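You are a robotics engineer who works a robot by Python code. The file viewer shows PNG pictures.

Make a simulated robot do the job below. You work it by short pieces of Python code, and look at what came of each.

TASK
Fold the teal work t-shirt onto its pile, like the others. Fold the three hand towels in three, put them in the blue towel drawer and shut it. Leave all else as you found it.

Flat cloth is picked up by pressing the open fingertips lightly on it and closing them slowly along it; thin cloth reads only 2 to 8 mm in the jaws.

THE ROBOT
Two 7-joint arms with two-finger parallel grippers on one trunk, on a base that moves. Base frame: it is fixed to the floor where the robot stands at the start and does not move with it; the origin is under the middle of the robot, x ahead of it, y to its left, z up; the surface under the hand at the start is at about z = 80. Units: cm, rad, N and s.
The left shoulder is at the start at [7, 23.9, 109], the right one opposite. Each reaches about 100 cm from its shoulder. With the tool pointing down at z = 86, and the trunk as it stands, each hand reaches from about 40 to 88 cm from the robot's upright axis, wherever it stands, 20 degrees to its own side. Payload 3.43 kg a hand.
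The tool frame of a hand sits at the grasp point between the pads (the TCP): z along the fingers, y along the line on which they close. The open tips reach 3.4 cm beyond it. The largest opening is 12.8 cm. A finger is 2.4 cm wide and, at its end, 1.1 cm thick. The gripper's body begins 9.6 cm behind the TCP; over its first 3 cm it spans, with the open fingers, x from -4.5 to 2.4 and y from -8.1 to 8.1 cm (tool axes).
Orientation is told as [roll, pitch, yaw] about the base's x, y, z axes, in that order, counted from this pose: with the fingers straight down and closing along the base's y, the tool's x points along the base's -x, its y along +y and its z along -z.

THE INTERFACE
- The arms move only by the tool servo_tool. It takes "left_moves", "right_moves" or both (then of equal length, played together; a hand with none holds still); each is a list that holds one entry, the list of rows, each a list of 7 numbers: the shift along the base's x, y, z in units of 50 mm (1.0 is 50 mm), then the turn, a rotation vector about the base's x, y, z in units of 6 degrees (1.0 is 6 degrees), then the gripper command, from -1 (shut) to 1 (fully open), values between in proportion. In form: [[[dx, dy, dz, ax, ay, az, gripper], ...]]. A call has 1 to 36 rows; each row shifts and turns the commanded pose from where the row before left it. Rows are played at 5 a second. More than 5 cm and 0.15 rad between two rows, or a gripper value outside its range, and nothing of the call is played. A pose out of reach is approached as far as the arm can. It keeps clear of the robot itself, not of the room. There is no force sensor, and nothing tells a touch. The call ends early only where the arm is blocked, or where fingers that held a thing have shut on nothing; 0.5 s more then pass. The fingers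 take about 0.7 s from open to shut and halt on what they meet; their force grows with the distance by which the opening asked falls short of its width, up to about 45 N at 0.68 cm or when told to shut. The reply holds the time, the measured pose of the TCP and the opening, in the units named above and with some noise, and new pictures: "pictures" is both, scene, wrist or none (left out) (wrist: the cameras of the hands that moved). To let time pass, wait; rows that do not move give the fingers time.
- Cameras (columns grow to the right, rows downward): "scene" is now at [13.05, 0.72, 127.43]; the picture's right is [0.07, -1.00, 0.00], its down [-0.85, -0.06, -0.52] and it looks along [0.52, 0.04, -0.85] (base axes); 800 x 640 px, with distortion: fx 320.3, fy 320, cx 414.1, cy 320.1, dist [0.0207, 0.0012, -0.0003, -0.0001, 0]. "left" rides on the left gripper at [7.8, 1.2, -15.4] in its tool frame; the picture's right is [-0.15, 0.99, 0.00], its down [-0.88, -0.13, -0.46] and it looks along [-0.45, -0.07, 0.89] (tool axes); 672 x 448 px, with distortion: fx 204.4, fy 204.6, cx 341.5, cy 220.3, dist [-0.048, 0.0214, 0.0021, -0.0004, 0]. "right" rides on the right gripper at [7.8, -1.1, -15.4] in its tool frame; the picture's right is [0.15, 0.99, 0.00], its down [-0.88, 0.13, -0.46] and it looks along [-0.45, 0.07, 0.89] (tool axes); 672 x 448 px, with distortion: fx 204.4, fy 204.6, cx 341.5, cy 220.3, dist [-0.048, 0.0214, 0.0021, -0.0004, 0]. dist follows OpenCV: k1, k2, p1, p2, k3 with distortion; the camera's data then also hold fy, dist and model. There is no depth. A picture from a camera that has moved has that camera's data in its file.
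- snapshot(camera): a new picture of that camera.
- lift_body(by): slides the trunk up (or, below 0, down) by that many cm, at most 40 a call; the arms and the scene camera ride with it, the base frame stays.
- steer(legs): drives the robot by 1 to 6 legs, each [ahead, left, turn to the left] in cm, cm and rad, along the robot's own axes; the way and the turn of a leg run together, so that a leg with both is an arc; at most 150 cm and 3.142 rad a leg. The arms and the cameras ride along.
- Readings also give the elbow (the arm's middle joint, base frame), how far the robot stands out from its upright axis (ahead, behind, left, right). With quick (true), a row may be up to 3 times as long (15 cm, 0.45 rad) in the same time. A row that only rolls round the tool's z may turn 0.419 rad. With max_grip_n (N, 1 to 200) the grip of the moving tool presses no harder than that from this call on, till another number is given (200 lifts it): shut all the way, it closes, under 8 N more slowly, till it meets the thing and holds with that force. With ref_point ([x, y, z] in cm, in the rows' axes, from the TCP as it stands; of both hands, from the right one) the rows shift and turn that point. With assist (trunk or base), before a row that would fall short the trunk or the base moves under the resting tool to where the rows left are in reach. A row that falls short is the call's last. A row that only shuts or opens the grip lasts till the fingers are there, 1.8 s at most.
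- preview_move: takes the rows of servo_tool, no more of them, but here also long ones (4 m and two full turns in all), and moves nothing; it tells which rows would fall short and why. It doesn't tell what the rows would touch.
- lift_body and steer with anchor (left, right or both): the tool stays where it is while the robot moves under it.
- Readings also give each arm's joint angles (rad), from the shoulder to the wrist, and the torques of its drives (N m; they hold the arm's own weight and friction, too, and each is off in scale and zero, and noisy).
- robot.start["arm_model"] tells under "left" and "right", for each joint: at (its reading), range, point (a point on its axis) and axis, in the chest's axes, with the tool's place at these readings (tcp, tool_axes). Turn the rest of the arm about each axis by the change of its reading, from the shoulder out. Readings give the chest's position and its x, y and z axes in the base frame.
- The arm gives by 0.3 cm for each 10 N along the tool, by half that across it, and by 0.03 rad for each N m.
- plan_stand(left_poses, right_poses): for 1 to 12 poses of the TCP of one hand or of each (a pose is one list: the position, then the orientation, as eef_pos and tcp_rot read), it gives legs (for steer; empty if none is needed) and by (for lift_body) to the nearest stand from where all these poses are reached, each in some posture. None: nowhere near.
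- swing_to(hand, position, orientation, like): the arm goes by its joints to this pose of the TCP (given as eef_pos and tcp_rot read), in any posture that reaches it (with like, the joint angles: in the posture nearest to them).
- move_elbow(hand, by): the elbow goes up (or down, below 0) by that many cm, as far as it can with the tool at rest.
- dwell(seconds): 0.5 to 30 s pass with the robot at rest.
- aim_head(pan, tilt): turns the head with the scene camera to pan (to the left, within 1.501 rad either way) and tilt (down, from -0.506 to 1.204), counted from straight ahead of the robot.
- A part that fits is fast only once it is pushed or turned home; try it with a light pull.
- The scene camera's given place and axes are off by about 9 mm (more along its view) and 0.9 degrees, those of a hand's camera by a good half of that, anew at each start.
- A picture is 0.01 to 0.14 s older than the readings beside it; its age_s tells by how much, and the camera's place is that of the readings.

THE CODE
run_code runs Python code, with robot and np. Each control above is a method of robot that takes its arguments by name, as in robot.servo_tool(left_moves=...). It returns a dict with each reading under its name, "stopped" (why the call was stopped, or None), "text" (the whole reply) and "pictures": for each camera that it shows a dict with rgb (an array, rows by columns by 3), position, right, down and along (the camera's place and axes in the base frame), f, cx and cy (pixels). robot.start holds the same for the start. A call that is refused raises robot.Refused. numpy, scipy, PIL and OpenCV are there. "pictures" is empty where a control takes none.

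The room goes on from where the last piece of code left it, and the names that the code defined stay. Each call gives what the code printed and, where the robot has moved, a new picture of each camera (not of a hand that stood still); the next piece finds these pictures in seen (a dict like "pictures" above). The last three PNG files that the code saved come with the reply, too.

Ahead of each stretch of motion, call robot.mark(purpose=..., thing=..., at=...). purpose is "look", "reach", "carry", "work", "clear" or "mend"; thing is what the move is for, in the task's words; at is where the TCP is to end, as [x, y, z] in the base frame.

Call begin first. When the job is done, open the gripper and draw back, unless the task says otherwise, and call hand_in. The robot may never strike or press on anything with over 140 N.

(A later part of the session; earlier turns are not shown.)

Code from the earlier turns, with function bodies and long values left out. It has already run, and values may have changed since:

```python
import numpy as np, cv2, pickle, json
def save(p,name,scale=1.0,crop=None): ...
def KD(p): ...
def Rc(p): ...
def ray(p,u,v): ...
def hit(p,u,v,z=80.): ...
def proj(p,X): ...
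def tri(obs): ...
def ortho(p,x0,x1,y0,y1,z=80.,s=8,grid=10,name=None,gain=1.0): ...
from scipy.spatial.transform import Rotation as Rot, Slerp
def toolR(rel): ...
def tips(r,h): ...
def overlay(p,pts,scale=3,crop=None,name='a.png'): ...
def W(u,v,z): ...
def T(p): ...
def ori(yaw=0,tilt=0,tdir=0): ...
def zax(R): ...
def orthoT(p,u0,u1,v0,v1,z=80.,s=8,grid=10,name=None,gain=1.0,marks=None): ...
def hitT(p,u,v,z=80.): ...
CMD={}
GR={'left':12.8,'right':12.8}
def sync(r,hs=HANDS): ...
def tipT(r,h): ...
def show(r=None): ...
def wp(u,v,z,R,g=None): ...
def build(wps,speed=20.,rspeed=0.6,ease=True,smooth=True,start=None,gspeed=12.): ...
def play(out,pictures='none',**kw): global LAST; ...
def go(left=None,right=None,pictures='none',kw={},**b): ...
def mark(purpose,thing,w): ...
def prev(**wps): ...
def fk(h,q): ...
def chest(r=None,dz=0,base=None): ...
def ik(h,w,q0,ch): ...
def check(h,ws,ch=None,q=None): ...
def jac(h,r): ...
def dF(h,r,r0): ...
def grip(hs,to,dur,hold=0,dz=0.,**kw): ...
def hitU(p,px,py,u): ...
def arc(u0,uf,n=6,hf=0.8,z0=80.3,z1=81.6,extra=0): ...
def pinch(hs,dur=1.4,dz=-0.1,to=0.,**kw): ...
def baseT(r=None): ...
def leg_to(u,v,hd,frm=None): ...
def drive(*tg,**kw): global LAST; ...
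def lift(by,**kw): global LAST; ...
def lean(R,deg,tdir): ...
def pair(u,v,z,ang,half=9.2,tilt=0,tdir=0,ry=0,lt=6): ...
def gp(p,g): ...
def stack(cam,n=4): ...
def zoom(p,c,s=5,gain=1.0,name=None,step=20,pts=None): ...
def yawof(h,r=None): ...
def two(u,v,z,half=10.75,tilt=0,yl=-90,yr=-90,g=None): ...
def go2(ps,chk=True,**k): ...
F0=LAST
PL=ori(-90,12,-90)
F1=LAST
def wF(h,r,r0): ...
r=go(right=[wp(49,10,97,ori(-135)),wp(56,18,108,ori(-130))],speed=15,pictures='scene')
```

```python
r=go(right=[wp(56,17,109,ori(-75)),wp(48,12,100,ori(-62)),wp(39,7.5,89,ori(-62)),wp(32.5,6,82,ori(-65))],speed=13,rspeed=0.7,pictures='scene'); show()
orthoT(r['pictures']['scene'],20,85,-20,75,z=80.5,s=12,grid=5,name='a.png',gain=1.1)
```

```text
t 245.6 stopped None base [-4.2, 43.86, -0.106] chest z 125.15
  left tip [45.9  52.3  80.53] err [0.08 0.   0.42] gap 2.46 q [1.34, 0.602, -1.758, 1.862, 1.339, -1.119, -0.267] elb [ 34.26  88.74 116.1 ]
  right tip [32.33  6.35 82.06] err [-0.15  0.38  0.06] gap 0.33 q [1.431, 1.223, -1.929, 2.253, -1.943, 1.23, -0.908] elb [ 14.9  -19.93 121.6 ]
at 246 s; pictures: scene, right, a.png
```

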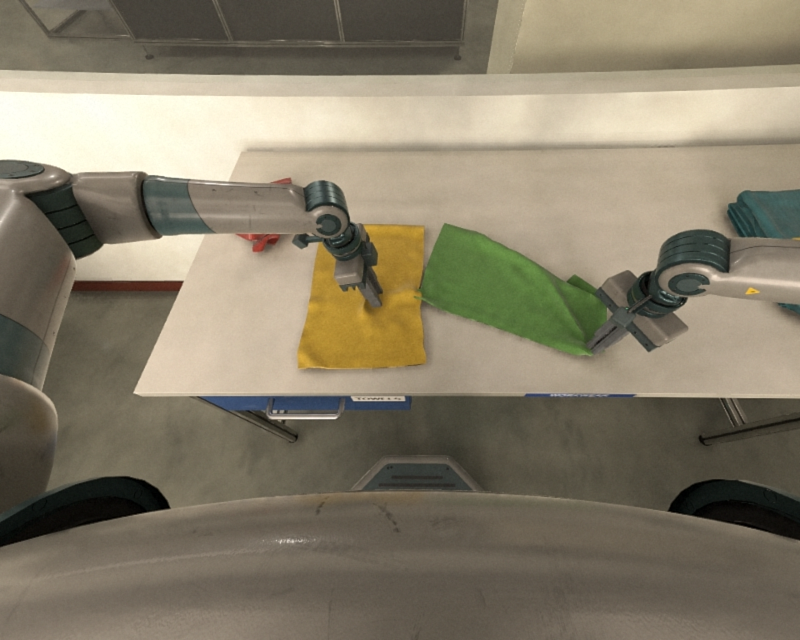

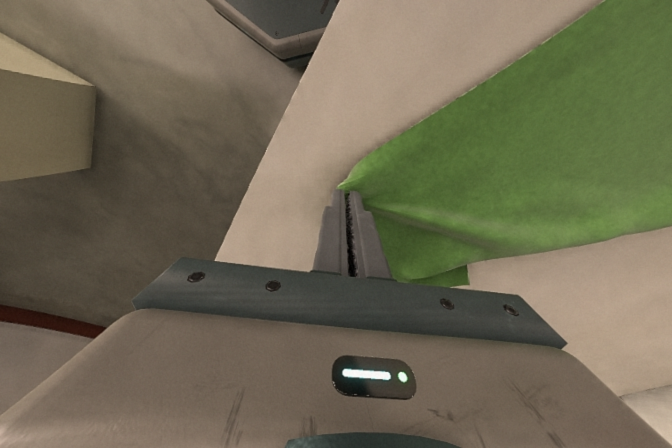

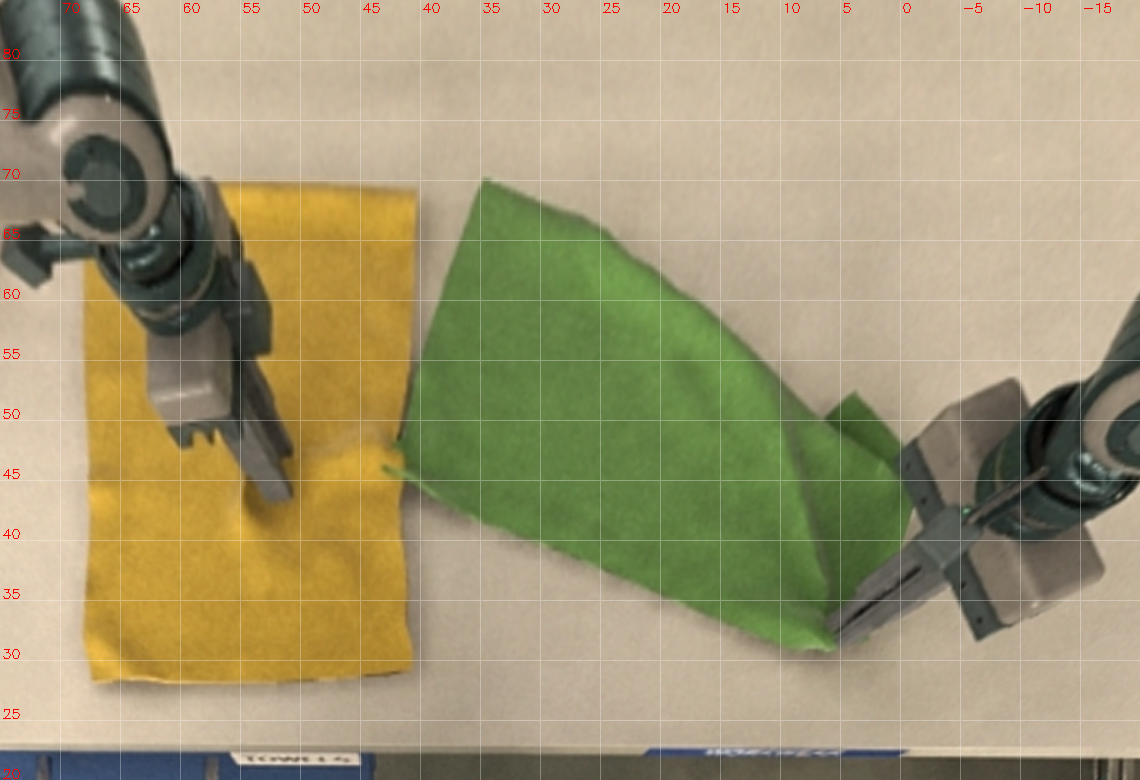

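```python
B=ori(-65)
r=go(right=[wp(31,6.5,86,B),wp(28.5,7.5,84.5,B),wp(27.3,8,81.5,B)],speed=8)
mark('clear','green hand towel',wp(27,8,88,B))
r=go(left=[wp(45.8,52.3,81.5,PL,2.6),wp(46,52.5,86,ori(-90,8,-90),3)],right=[wp(27.0,8,81.6,B,3.2),wp(27,8,87,B,4.5)],speed=8,gspeed=6)
mark('reach','yellow hand towel',wp(68,66,80,ori(-90)))
r=go(left=[wp(54,60,90,ori(-90),4),wp(66,65.5,87,ori(-90),5)],right=[wp(44,24,92,ori(-80),5),wp(66,43,87,ori(-90),5)],speed=22,pictures='both'); show()
orthoT(r['pictures']['scene'],20,85,-20,75,z=80.5,s=12,grid=5,name='a.png',gain=1.1)
Lc=stack('left',3); Rcam=stack('right',3)
save(np.hstack([orthoT(Lc,52,78,54,76,z=80.7,s=28,grid=2,gain=1.4),orthoT(Rcam,52,78,32,54,z=80.7,s=28,grid=2,gain=1.1)]),'b.png')
save(np.hstack([zoom(Lc,(290,110,430,250),5,1.5),zoom(Rcam,(290,110,430,250),5,1.1)]),'c.png')
```

```text
t 255.9 stopped None base [-4.2, 43.86, -0.106] chest z 125.08
  left tip [65.97 65.82 86.93] err [-0.01  0.34 -0.07] gap 4.86 q [1.48, 0.48, -1.712, 1.15, 1.571, -1.36, -0.89] elb [ 37.48  84.06 121.1 ]
  right tip [65.9  43.36 87.03] err [-0.06  0.39  0.03] gap 5.02 q [1.468, 0.033, -1.709, 0.867, -1.566, 1.395, -0.735] elb [ 40.59  21.03 120.3 ]
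at 256 s; pictures: scene, right, left, a.png, b.png, c.png
```

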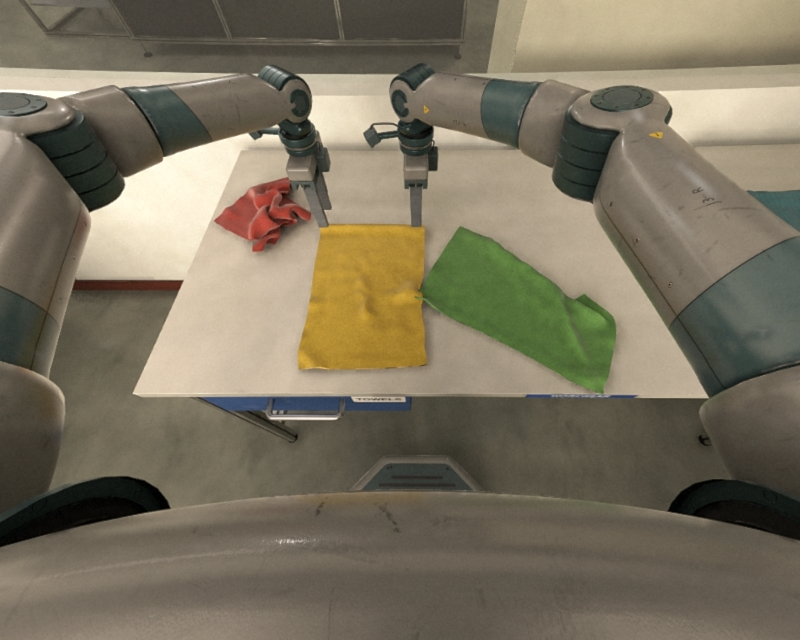

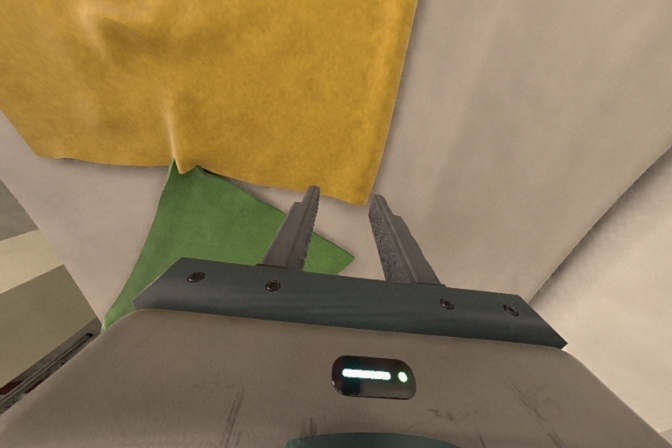

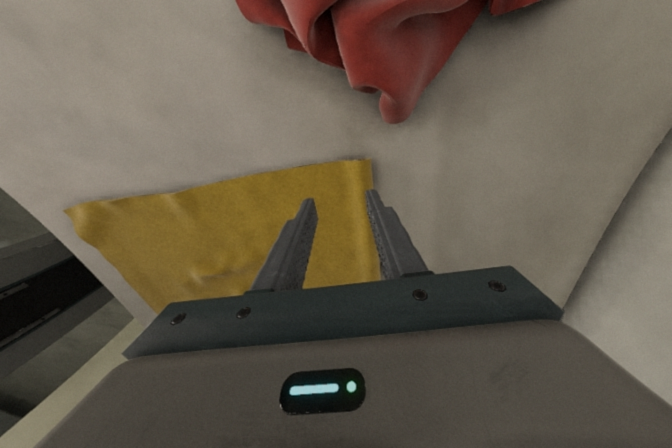

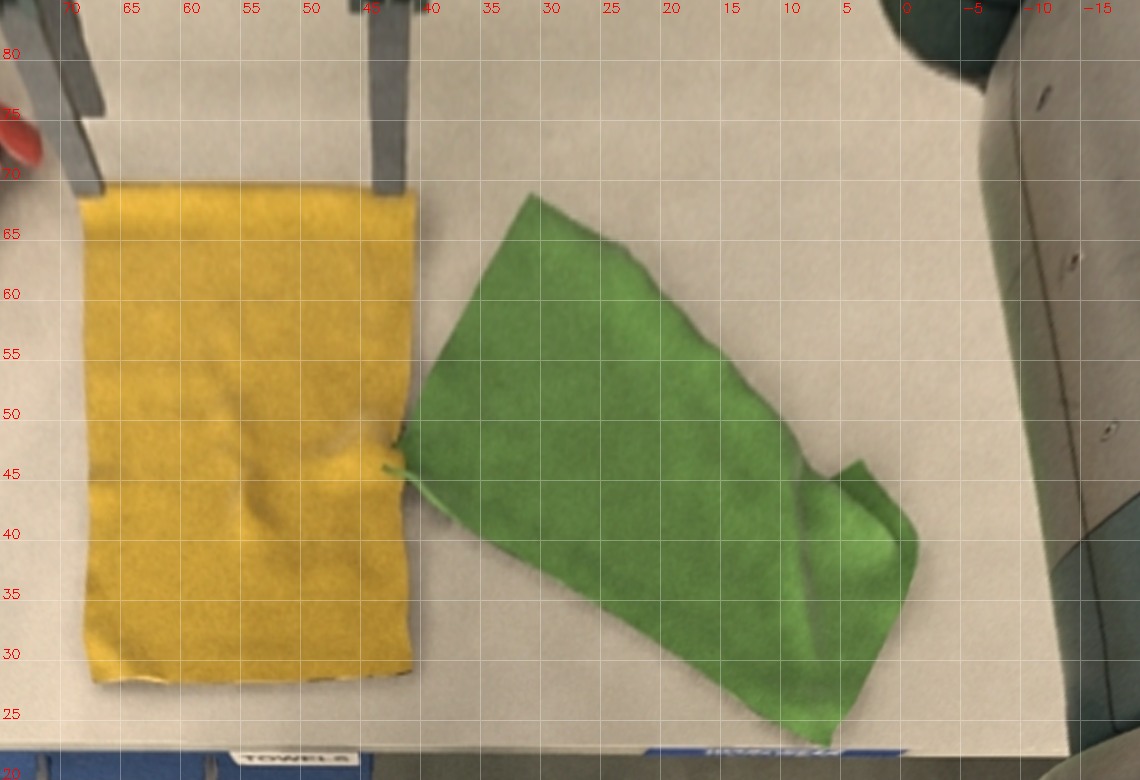

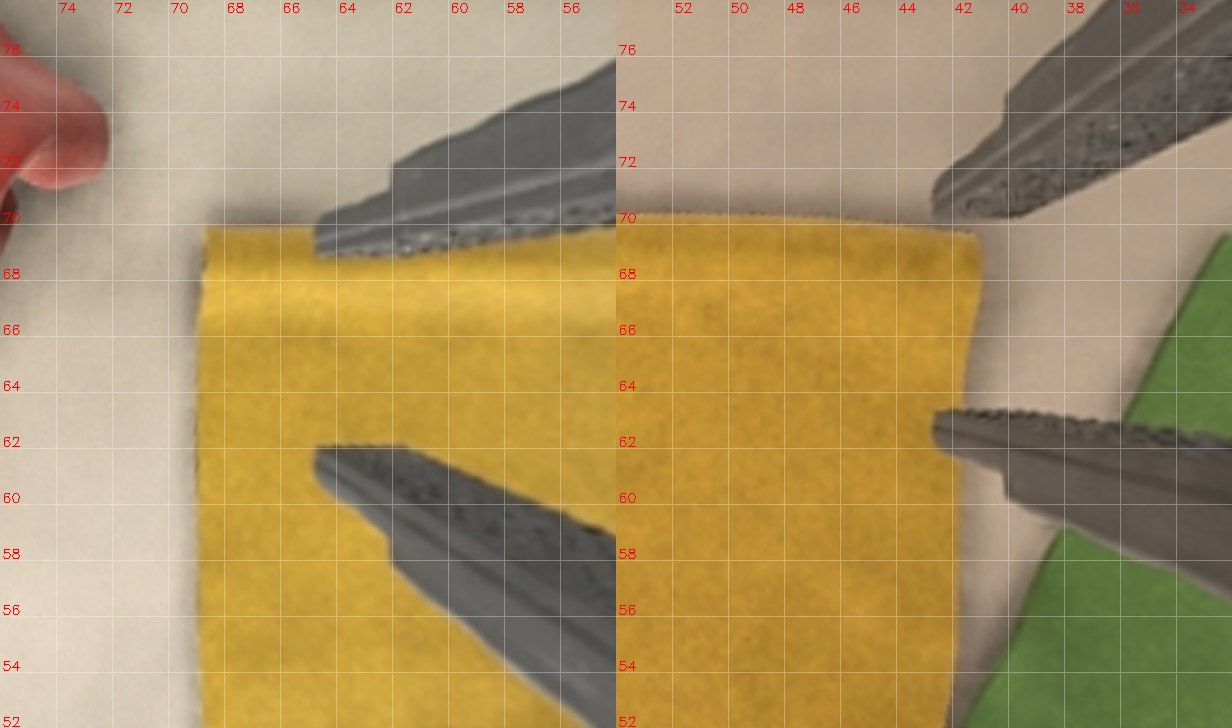

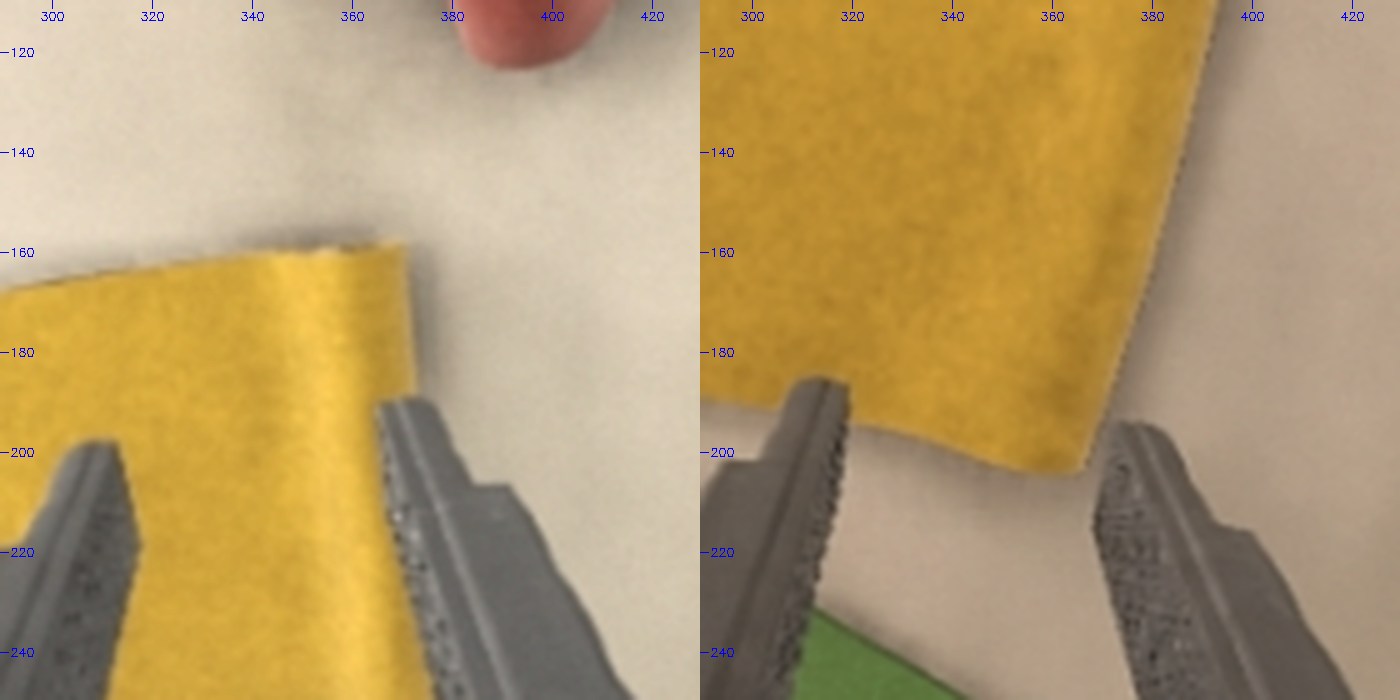

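```python
def pinch2(shift,dur=1.2,dz=-0.1,**kw):
    """close slowly; shift = {hand:(du,dv)} moves the TCP meanwhile so that one finger stays put"""
    n=int(round(dur/0.2)); out={}
    for h,d in shift.items():
        p,R=CMD[h]; gg=np.r_[np.linspace(GR[h],0.5,n+1),0]; f=np.r_[np.linspace(0,1,n+1),1]; m=len(gg)-1
        pp=p+np.outer(f,W(d[0],d[1],dz))
        out[h]=dict(rows=np.c_[np.diff(pp,axis=0)/5,np.zeros((m,3)),gg[1:]/6.4-1],p=pp,R=Rot.concatenate([R]*(m+1)),g=gg)
    return play(out,**kw)
mark('reach','yellow hand towel',wp(57.9,66.4,80,ori(-90)))
vc=55.15; hf=11.2
r=go2([two(58.5,vc,83,hf,g=5.4),two(57.9,vc,80.05,hf,g=5.4)],speed=[12,5]); show()
r=pinch2({'left':(-1.5,0),'right':(-1.5,0)},pictures='wrist'); show()
save(np.hstack([zoom(r['pictures']['left'],(270,130,410,250),5,1.5),zoom(r['pictures']['right'],(280,120,420,240),5,1.2)]),'a.png')
if min(r['left_finger_gap'],r['right_finger_gap'])>0.3:
    mark('work','yellow hand towel',wp(43,66.4,96,ori(-90)))
    r=go2([two(56,vc,82.5,hf),two(51,vc,89.5,hf),two(43.5,vc,96.5,hf)],speed=[5,10,12],pictures='both'); show()
    zoom(r['pictures']['scene'],(270,190,520,390),5,1.05,'b.png')
```

```text
t 258.2 stopped None base [-4.2, 43.86, -0.106] chest z 125.01
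  left tip [57.91 66.63 80.37] err [0.03 0.3  0.32] gap 5.19 q [1.4, 0.614, -1.766, 1.456, 1.459, -1.257, -0.691] elb [ 34.52  89.17 118.2 ]
  right tip [57.77 44.25 80.4 ] err [-0.1   0.33  0.35] gap 5.3 q [1.395, 0.131, -1.773, 1.218, -1.669, 1.304, -0.457] elb [ 40.05  16.75 116.9 ]
t 264.5 stopped None base [-4.2, 43.86, -0.106] chest z 125.17
  left tip [56.52 66.65 80.35] err [0.14 0.3  0.4 ] gap 0.44 q [1.401, 0.637, -1.778, 1.515, 1.442, -1.248, -0.648] elb [ 34.03  90.03 118.4 ]
  right tip [56.35 44.3  80.39] err [-0.02  0.36  0.44] gap 0.55 q [1.395, 0.15, -1.778, 1.283, -1.682, 1.299, -0.408] elb [ 39.92  15.93 117.  ]
t 267.8 stopped None base [-4.2, 43.86, -0.106] chest z 125.28
  left tip [43.49 66.73 96.45] err [ 0.04  0.4  -0.05] gap 0.42 q [1.644, 0.853, -1.714, 2.087, 1.567, -1.466, -0.332] elb [ 28.92  97.32 127.1 ]
  right tip [43.36 44.32 96.55] err [-0.11  0.39  0.05] gap 0.55 q [1.635, 0.272, -1.691, 1.868, -1.548, 1.457, 0.016] elb [ 39.98  10.81 127.6 ]
at 268 s; pictures: scene, right, left, a.png, b.png
```

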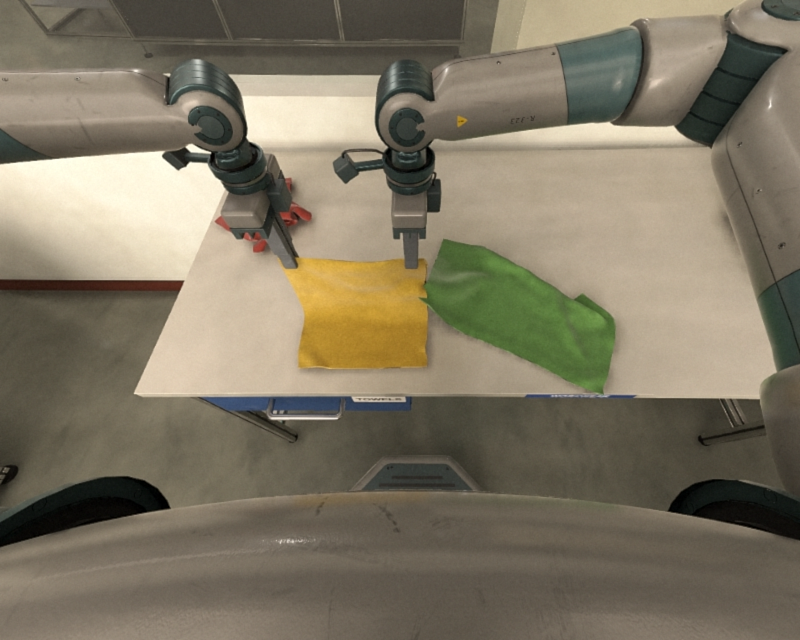

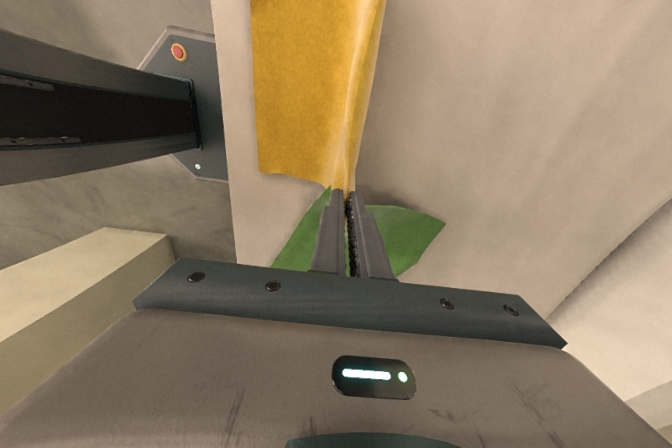

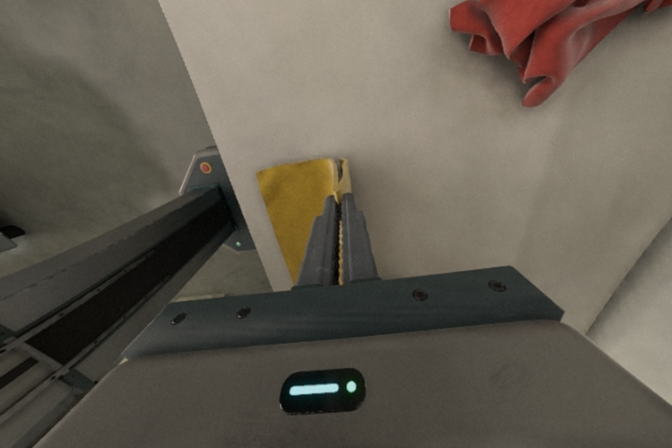

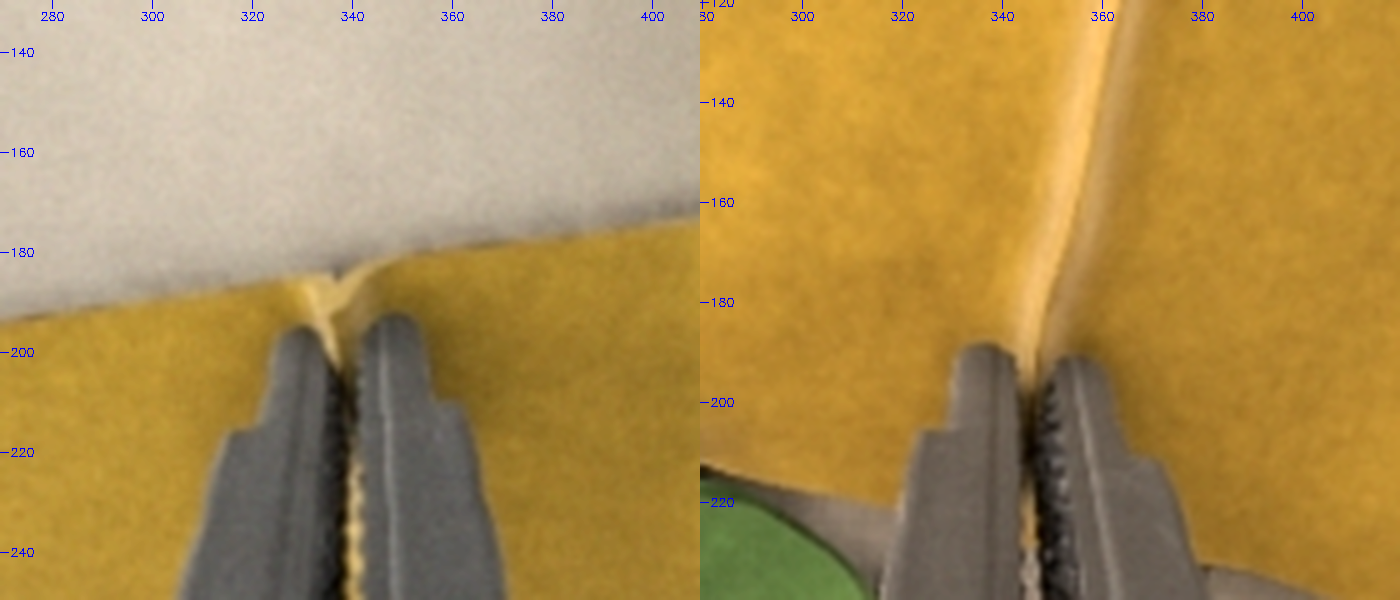

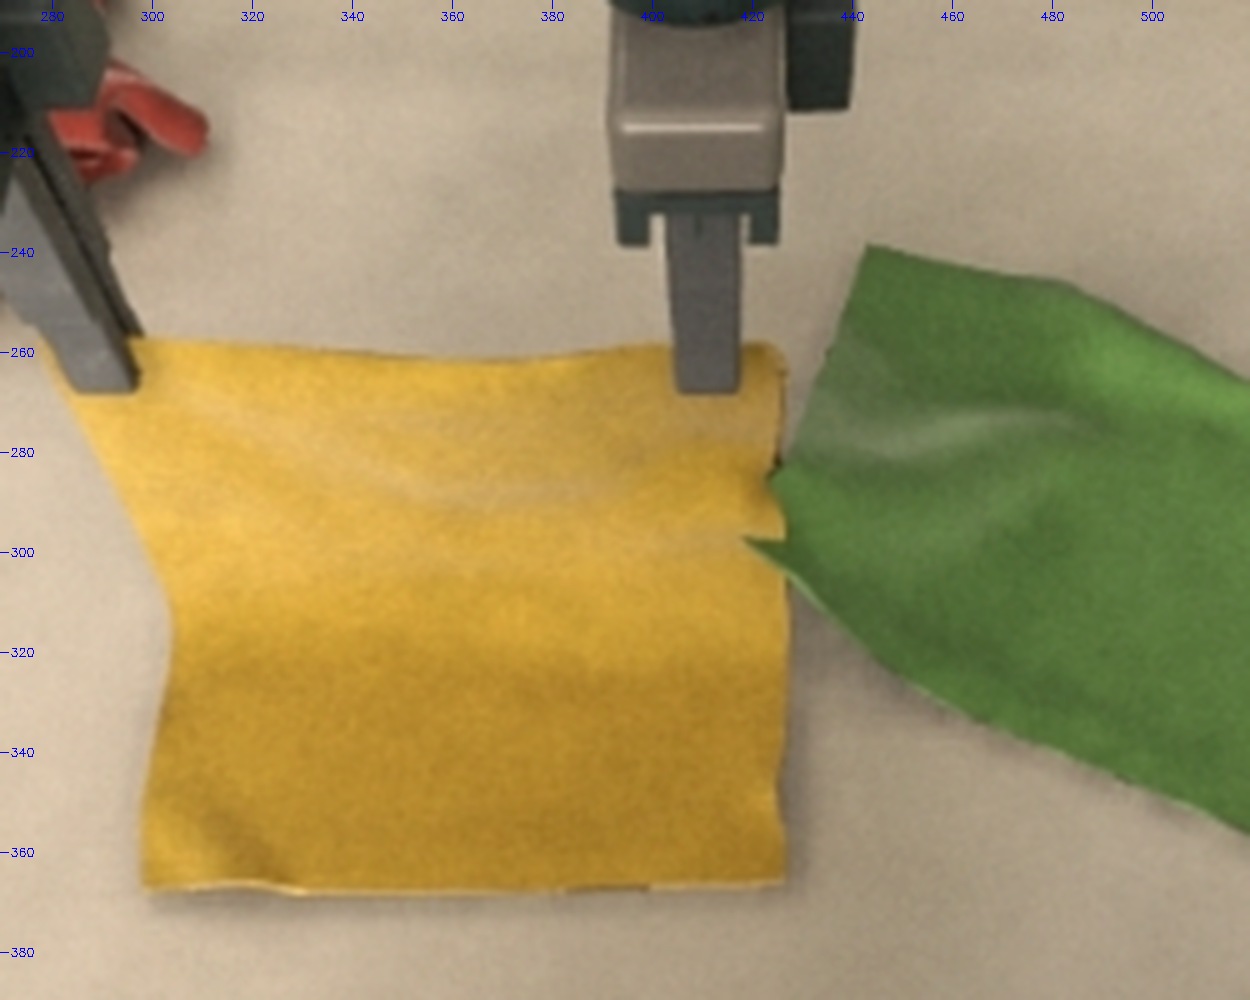

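```python
Lc=stack('left',6); Rcam=stack('right',4)
zoom(Lc,(305,140,385,215),12,1.5,'a.png',step=10,pts=[(43.5,69,80),(43.5,69,83),(43.5,69,90),(43.5,69,96.5)])
zoom(Rcam,(300,0,420,230),4.5,1.1,'b.png',step=20,pts=[(43.5,42,80),(43.5,55,80),(43.5,65,80)])
```

```text
at 268 s; pictures: a.png, b.png
```

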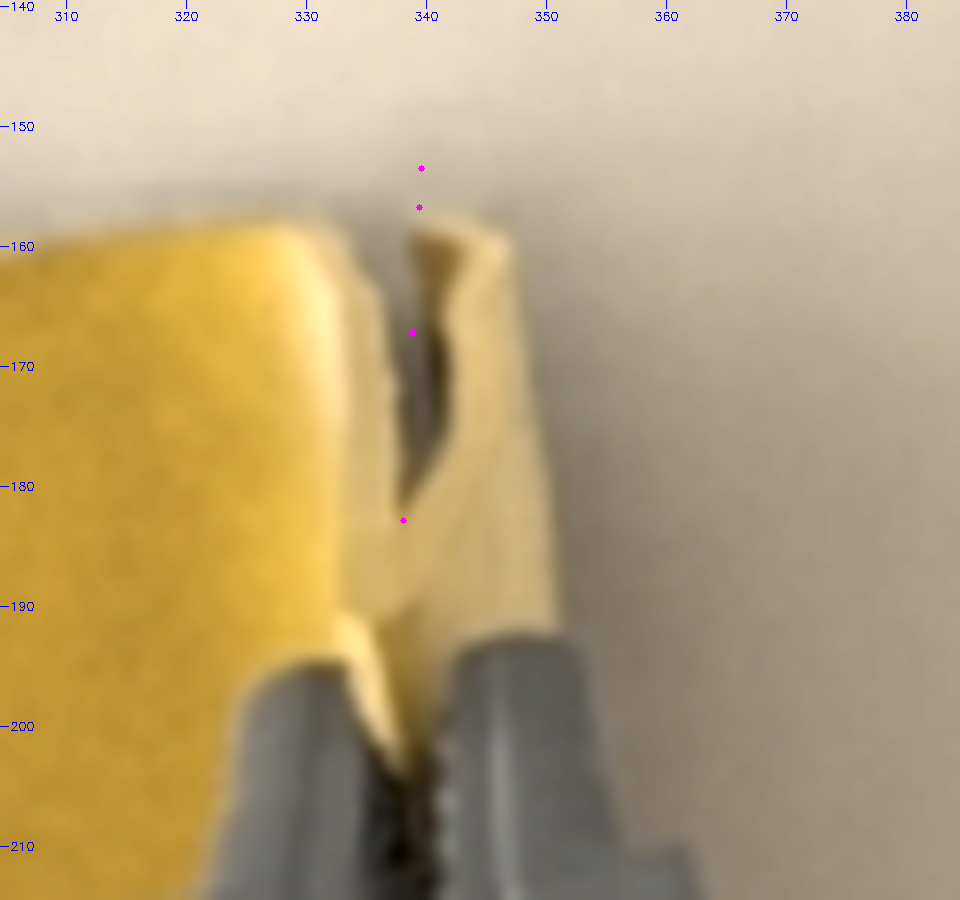

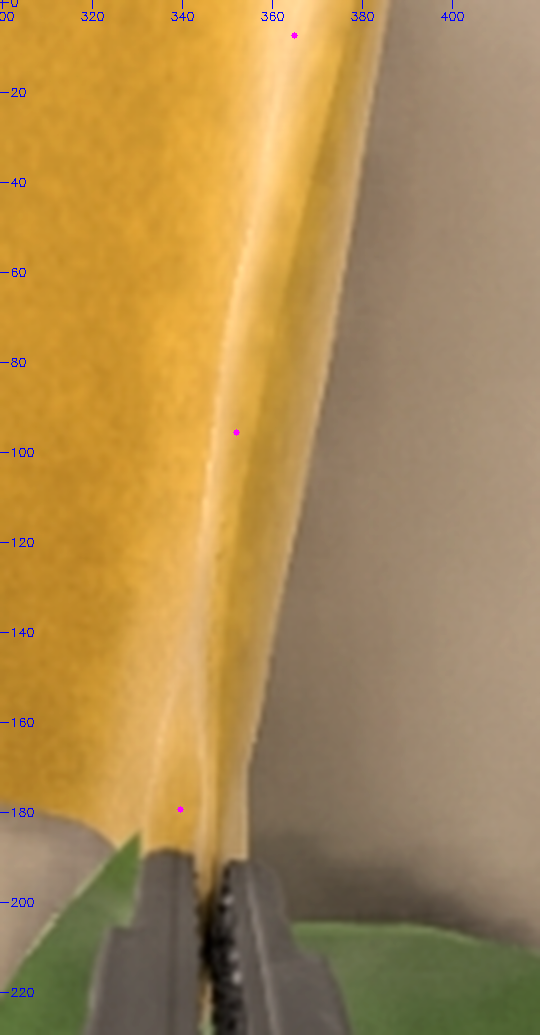

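```python
mark('work','yellow hand towel',wp(56.4,66.4,81.3,ori(-90)))
r=go2([two(44,vc,94.8,hf),two(50,vc,88.8,hf),two(55.3,vc,83.3,hf),two(56.4,vc,81.4,hf)],speed=[6,10,10,6]); show()
mark('clear','yellow hand towel',wp(59,66.4,87,ori(-90)))
r=go2([two(57.5,vc,81.6,hf,g=3.2),two(60,vc,82.6,hf,g=3.4),two(59.5,vc,87,hf,g=4.5)],speed=[4,6,10],gspeed=6,chk=False)
mark('reach','yellow hand towel',wp(31.5,66.4,80,ori(-90)))
r=go2([two(50,vc,89.5,hf,g=5),two(33,vc,88,hf,g=5)],speed=20,pictures='both'); show()
Lc=stack('left',3); Rcam=stack('right',3); Sc=stack('scene',3)
save(np.hstack([orthoT(Lc,24,64,54,76,z=80.5,s=22,grid=2,gain=1.4),orthoT(Rcam,24,64,32,60,z=80.5,s=22,grid=2,gain=1.1)]),'b.png')
orthoT(Sc,20,75,-10,80,z=80.7,s=12,grid=5,name='a.png',gain=1.1)
```

```text
t 271.7 stopped None base [-4.2, 43.86, -0.106] chest z 124.92
  left tip [56.46 66.61 81.57] err [0.09 0.28 0.17] gap 0.42 q [1.421, 0.644, -1.768, 1.532, 1.457, -1.272, -0.648] elb [ 33.99  90.32 118.9 ]
  right tip [56.3  44.23 81.53] err [-0.07  0.3   0.13] gap 0.55 q [1.417, 0.159, -1.773, 1.306, -1.669, 1.314, -0.398] elb [ 40.06  15.65 117.7 ]
t 276.7 stopped None base [-4.2, 43.86, -0.106] chest z 125.07
  left tip [33.   66.72 88.  ] err [0.04 0.38 0.  ] gap 4.97 q [1.482, 0.922, -1.806, 2.372, 1.307, -1.393, -0.082] elb [ 26.59  99.39 121.8 ]
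  right tip [32.88 44.31 88.02] err [-0.09  0.38  0.02] gap 4.95 q [1.494, 0.248, -1.787, 2.129, -1.768, 1.414, 0.332] elb [ 40.07  11.82 121.09]
at 277 s; pictures: scene, right, left, b.png, a.png
```

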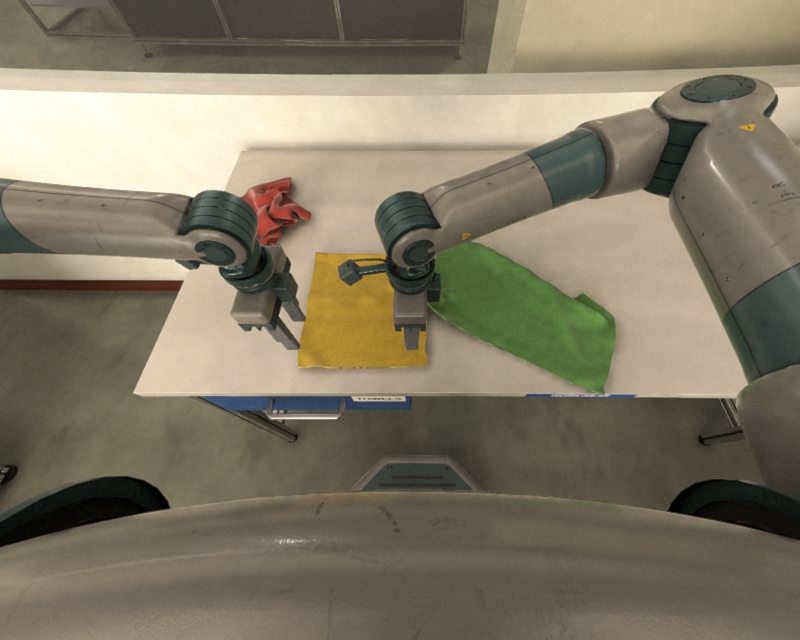

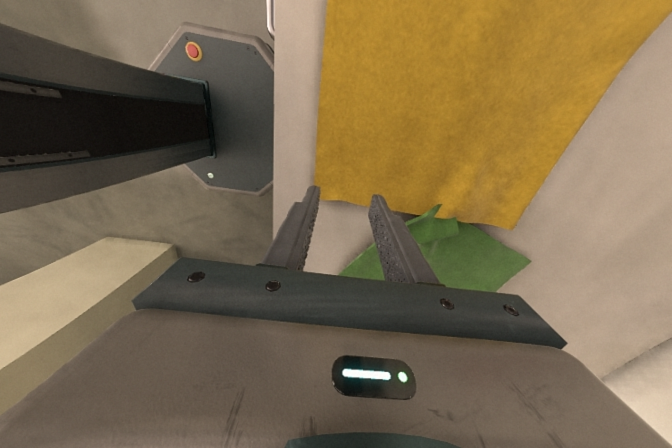

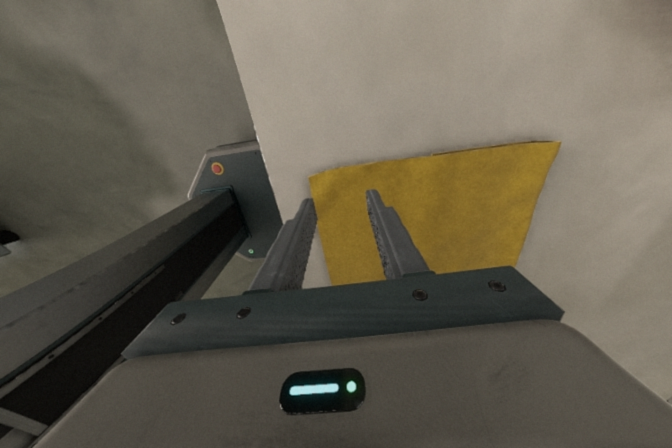

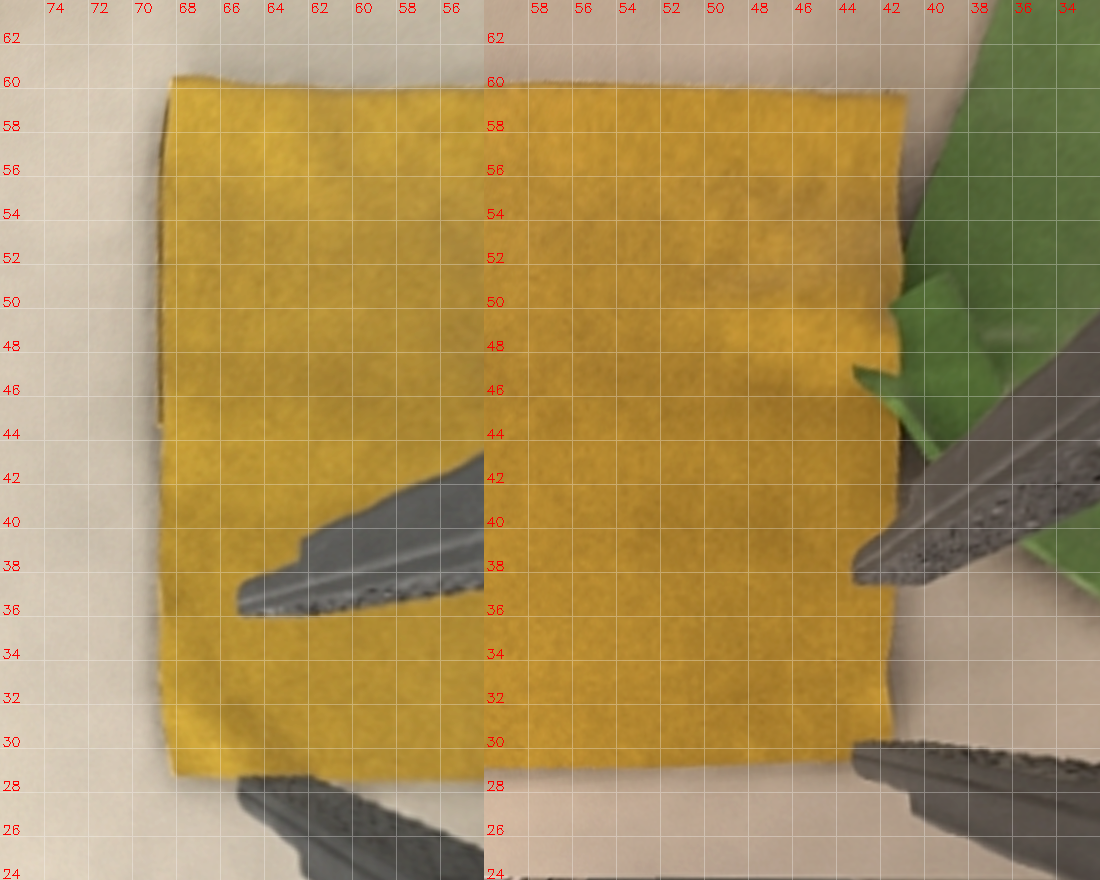

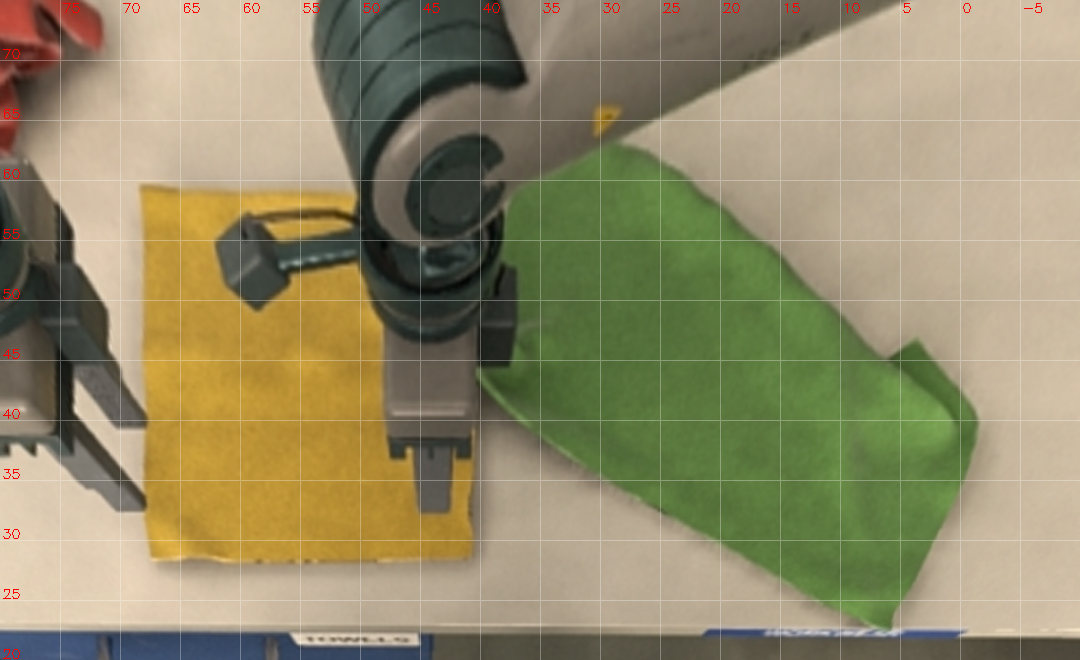

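```python
def duo(uL,uR,z,vL=66.3,vR=44.0,tilt=0,g=None): return wp(uL,vL,z,ori(-90,tilt),g), wp(uR,vR,z,ori(-90,tilt),g)
r=go2([duo(31.6,32.2,83,g=5.1),duo(31.6,32.2,80.05,g=5.1)],speed=[12,5]); show()
r=pinch2({'left':(2,0),'right':(2,0)},pictures='wrist'); show()
save(np.hstack([zoom(r['pictures']['left'],(270,130,410,250),5,1.5),zoom(r['pictures']['right'],(280,120,420,240),5,1.2)]),'a.png')
if min(r['left_finger_gap'],r['right_finger_gap'])>0.3:
    mark('work','yellow hand towel',wp(53.3,66.3,82.3,ori(-90,-25)))
    r=go2([duo(34.2,34.7,82.5),duo(38,38.3,87.5,tilt=-4),duo(44,44,89.5,tilt=-10),duo(50,49.7,87,tilt=-18),duo(53.6,53.0,82.6,tilt=-25)],speed=[5,10,12,12,8],pictures='both'); show()
    zoom(r['pictures']['scene'],(270,190,520,390),5,1.05,'b.png')
```

```text
t 278.6 stopped None base [-4.2, 43.86, -0.106] chest z 125.1
  left tip [31.52 66.64 80.35] err [-0.06  0.36  0.3 ] gap 4.97 q [1.335, 0.897, -1.89, 2.323, 1.101, -1.314, -0.051] elb [ 26.46  98.67 117.3 ]
  right tip [32.04 44.37 80.37] err [-0.13  0.39  0.32] gap 4.95 q [1.377, 0.23, -1.89, 2.068, -1.925, 1.353, 0.333] elb [ 39.3   12.45 115.9 ]
t 280.5 stopped None base [-4.2, 43.86, -0.106] chest z 125.07
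  left tip [33.44 66.54 80.36] err [-0.14  0.27  0.41] gap 0.4 q [1.347, 0.881, -1.878, 2.267, 1.138, -1.304, -0.101] elb [ 27.01  98.23 117.6 ]
  right tip [33.91 44.4  80.34] err [-0.23  0.41  0.39] gap 0.44 q [1.382, 0.241, -1.88, 2.014, -1.894, 1.333, 0.262] elb [ 39.34  12.05 116.2 ]
t 284.6 stopped None base [-4.2, 43.86, -0.106] chest z 125.05
  left tip [53.59 66.59 82.54] err [ 0.01  0.3  -0.05] gap 0.35 q [1.396, 0.475, -1.756, 1.117, 1.806, -1.607, -0.939] elb [ 37.09  83.92 117.6 ]
  right tip [52.88 44.32 82.59] err [-0.08  0.34 -0.01] gap 0.44 q [1.365, 0.012, -1.714, 0.848, -1.314, 1.618, -0.749] elb [ 39.8   21.86 115.8 ]
at 285 s; pictures: scene, right, left, a.png, b.png
```

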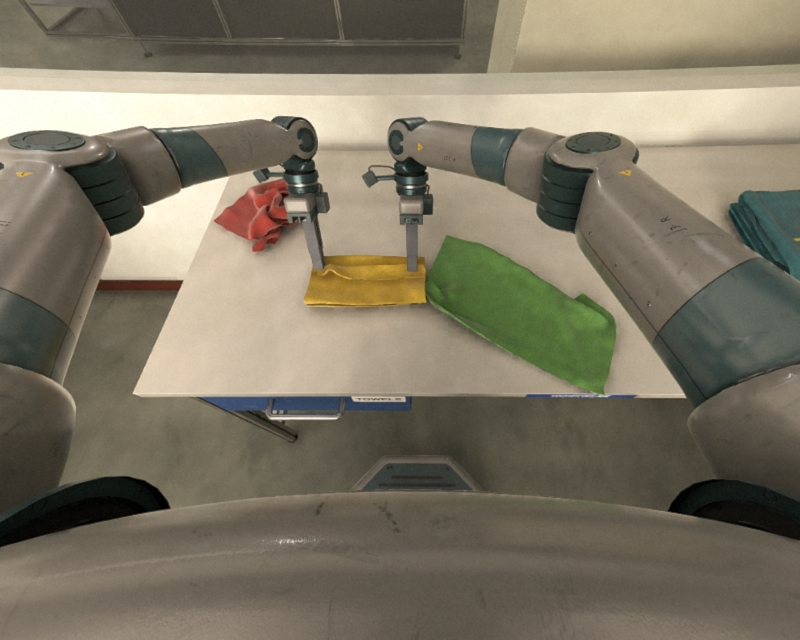

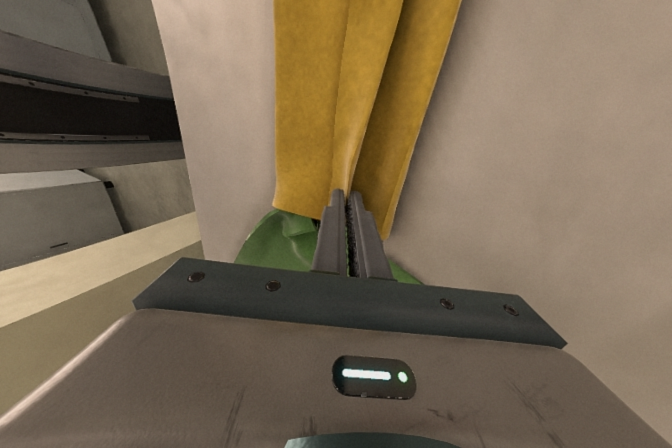

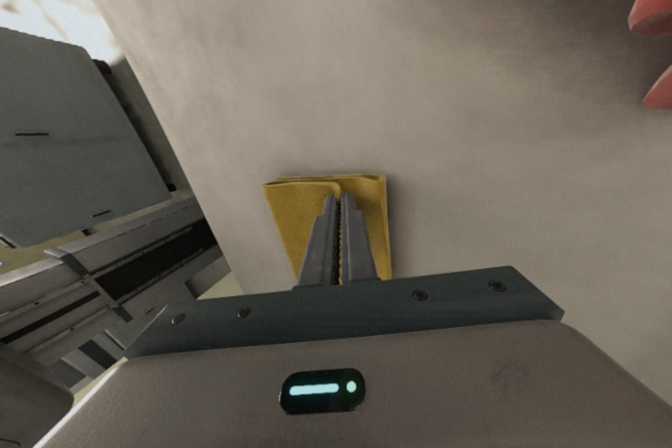

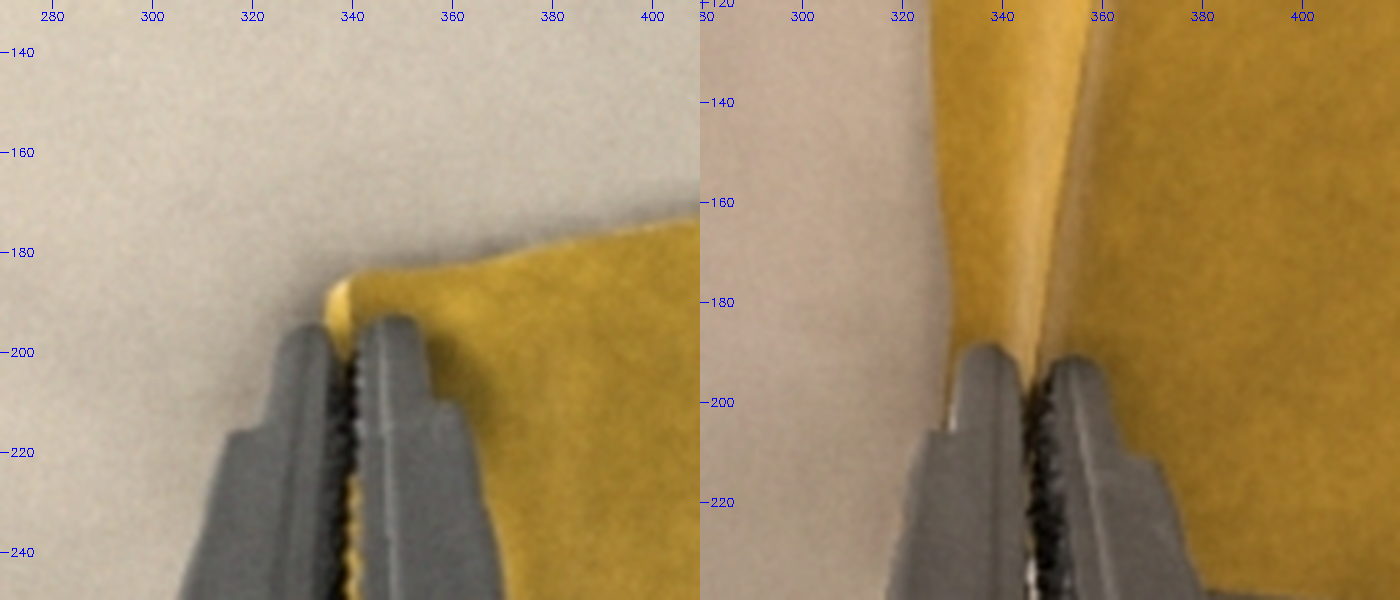

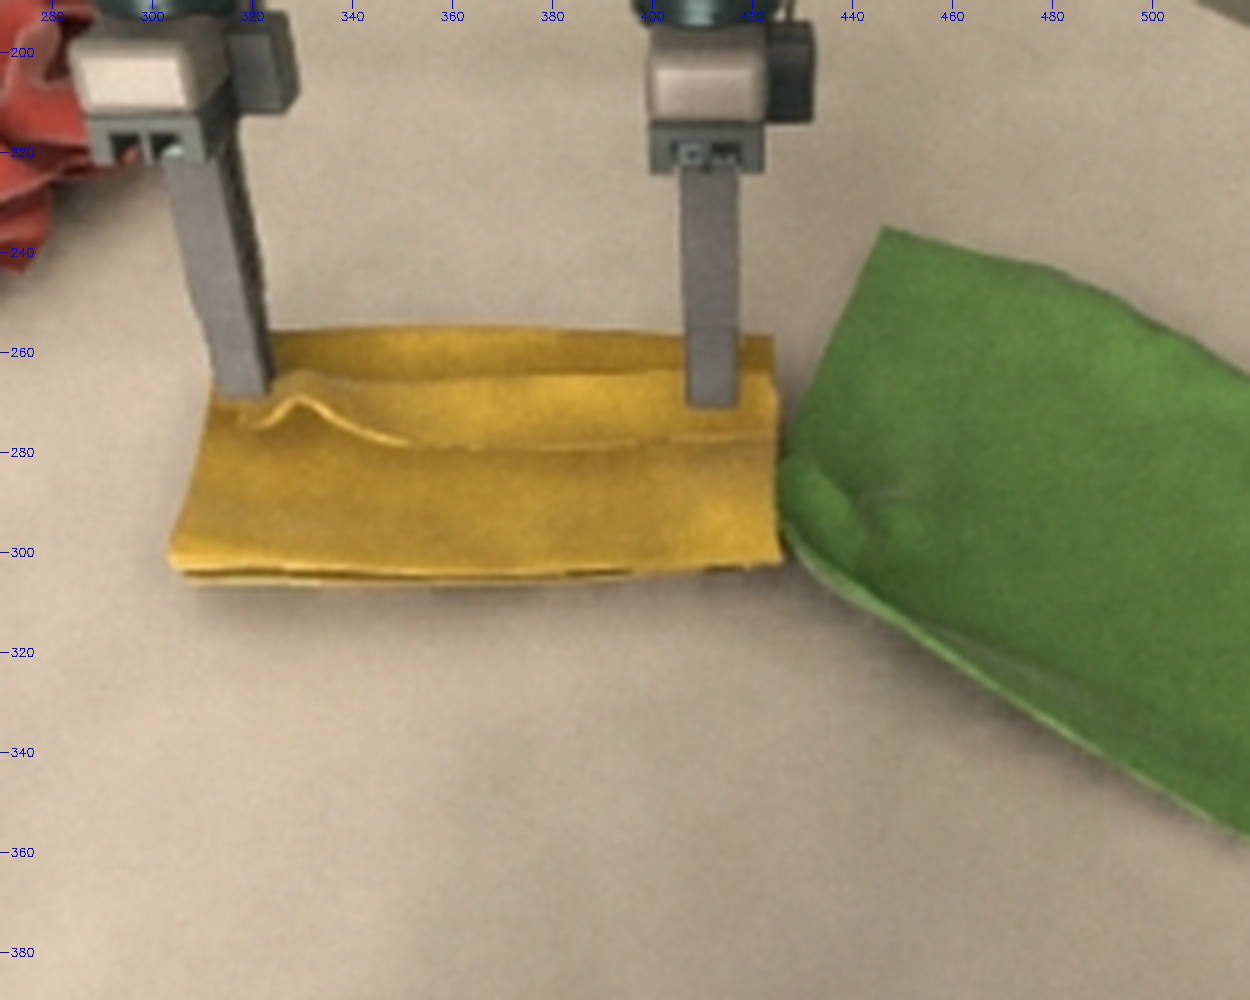

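```python
r=go2([duo(53.2,52.8,82.7,tilt=-3,g=7.5)],speed=6,gspeed=7,rspeed=0.5,pictures='both'); show()
zoom(r['pictures']['scene'],(285,225,455,325),7,1.05,'b.png')
save(np.hstack([zoom(r['pictures']['left'],(260,130,420,250),4.5,1.5),zoom(r['pictures']['right'],(260,100,420,220),4.5,1.1)]),'a.png')
```

```text
t 286.6 stopped None base [-4.2, 43.86, -0.106] chest z 125.02
  left tip [53.1  66.59 82.63] err [-0.07  0.31 -0.07] gap 7.46 q [1.454, 0.674, -1.803, 1.621, 1.501, -1.299, -0.602] elb [ 33.48  91.38 120.2 ]
  right tip [52.68 44.31 82.71] err [-0.09  0.33  0.01] gap 7.46 q [1.443, 0.183, -1.792, 1.412, -1.614, 1.328, -0.333] elb [ 40.18  14.55 118.9 ]
at 287 s; pictures: scene, right, left, b.png, a.png
```

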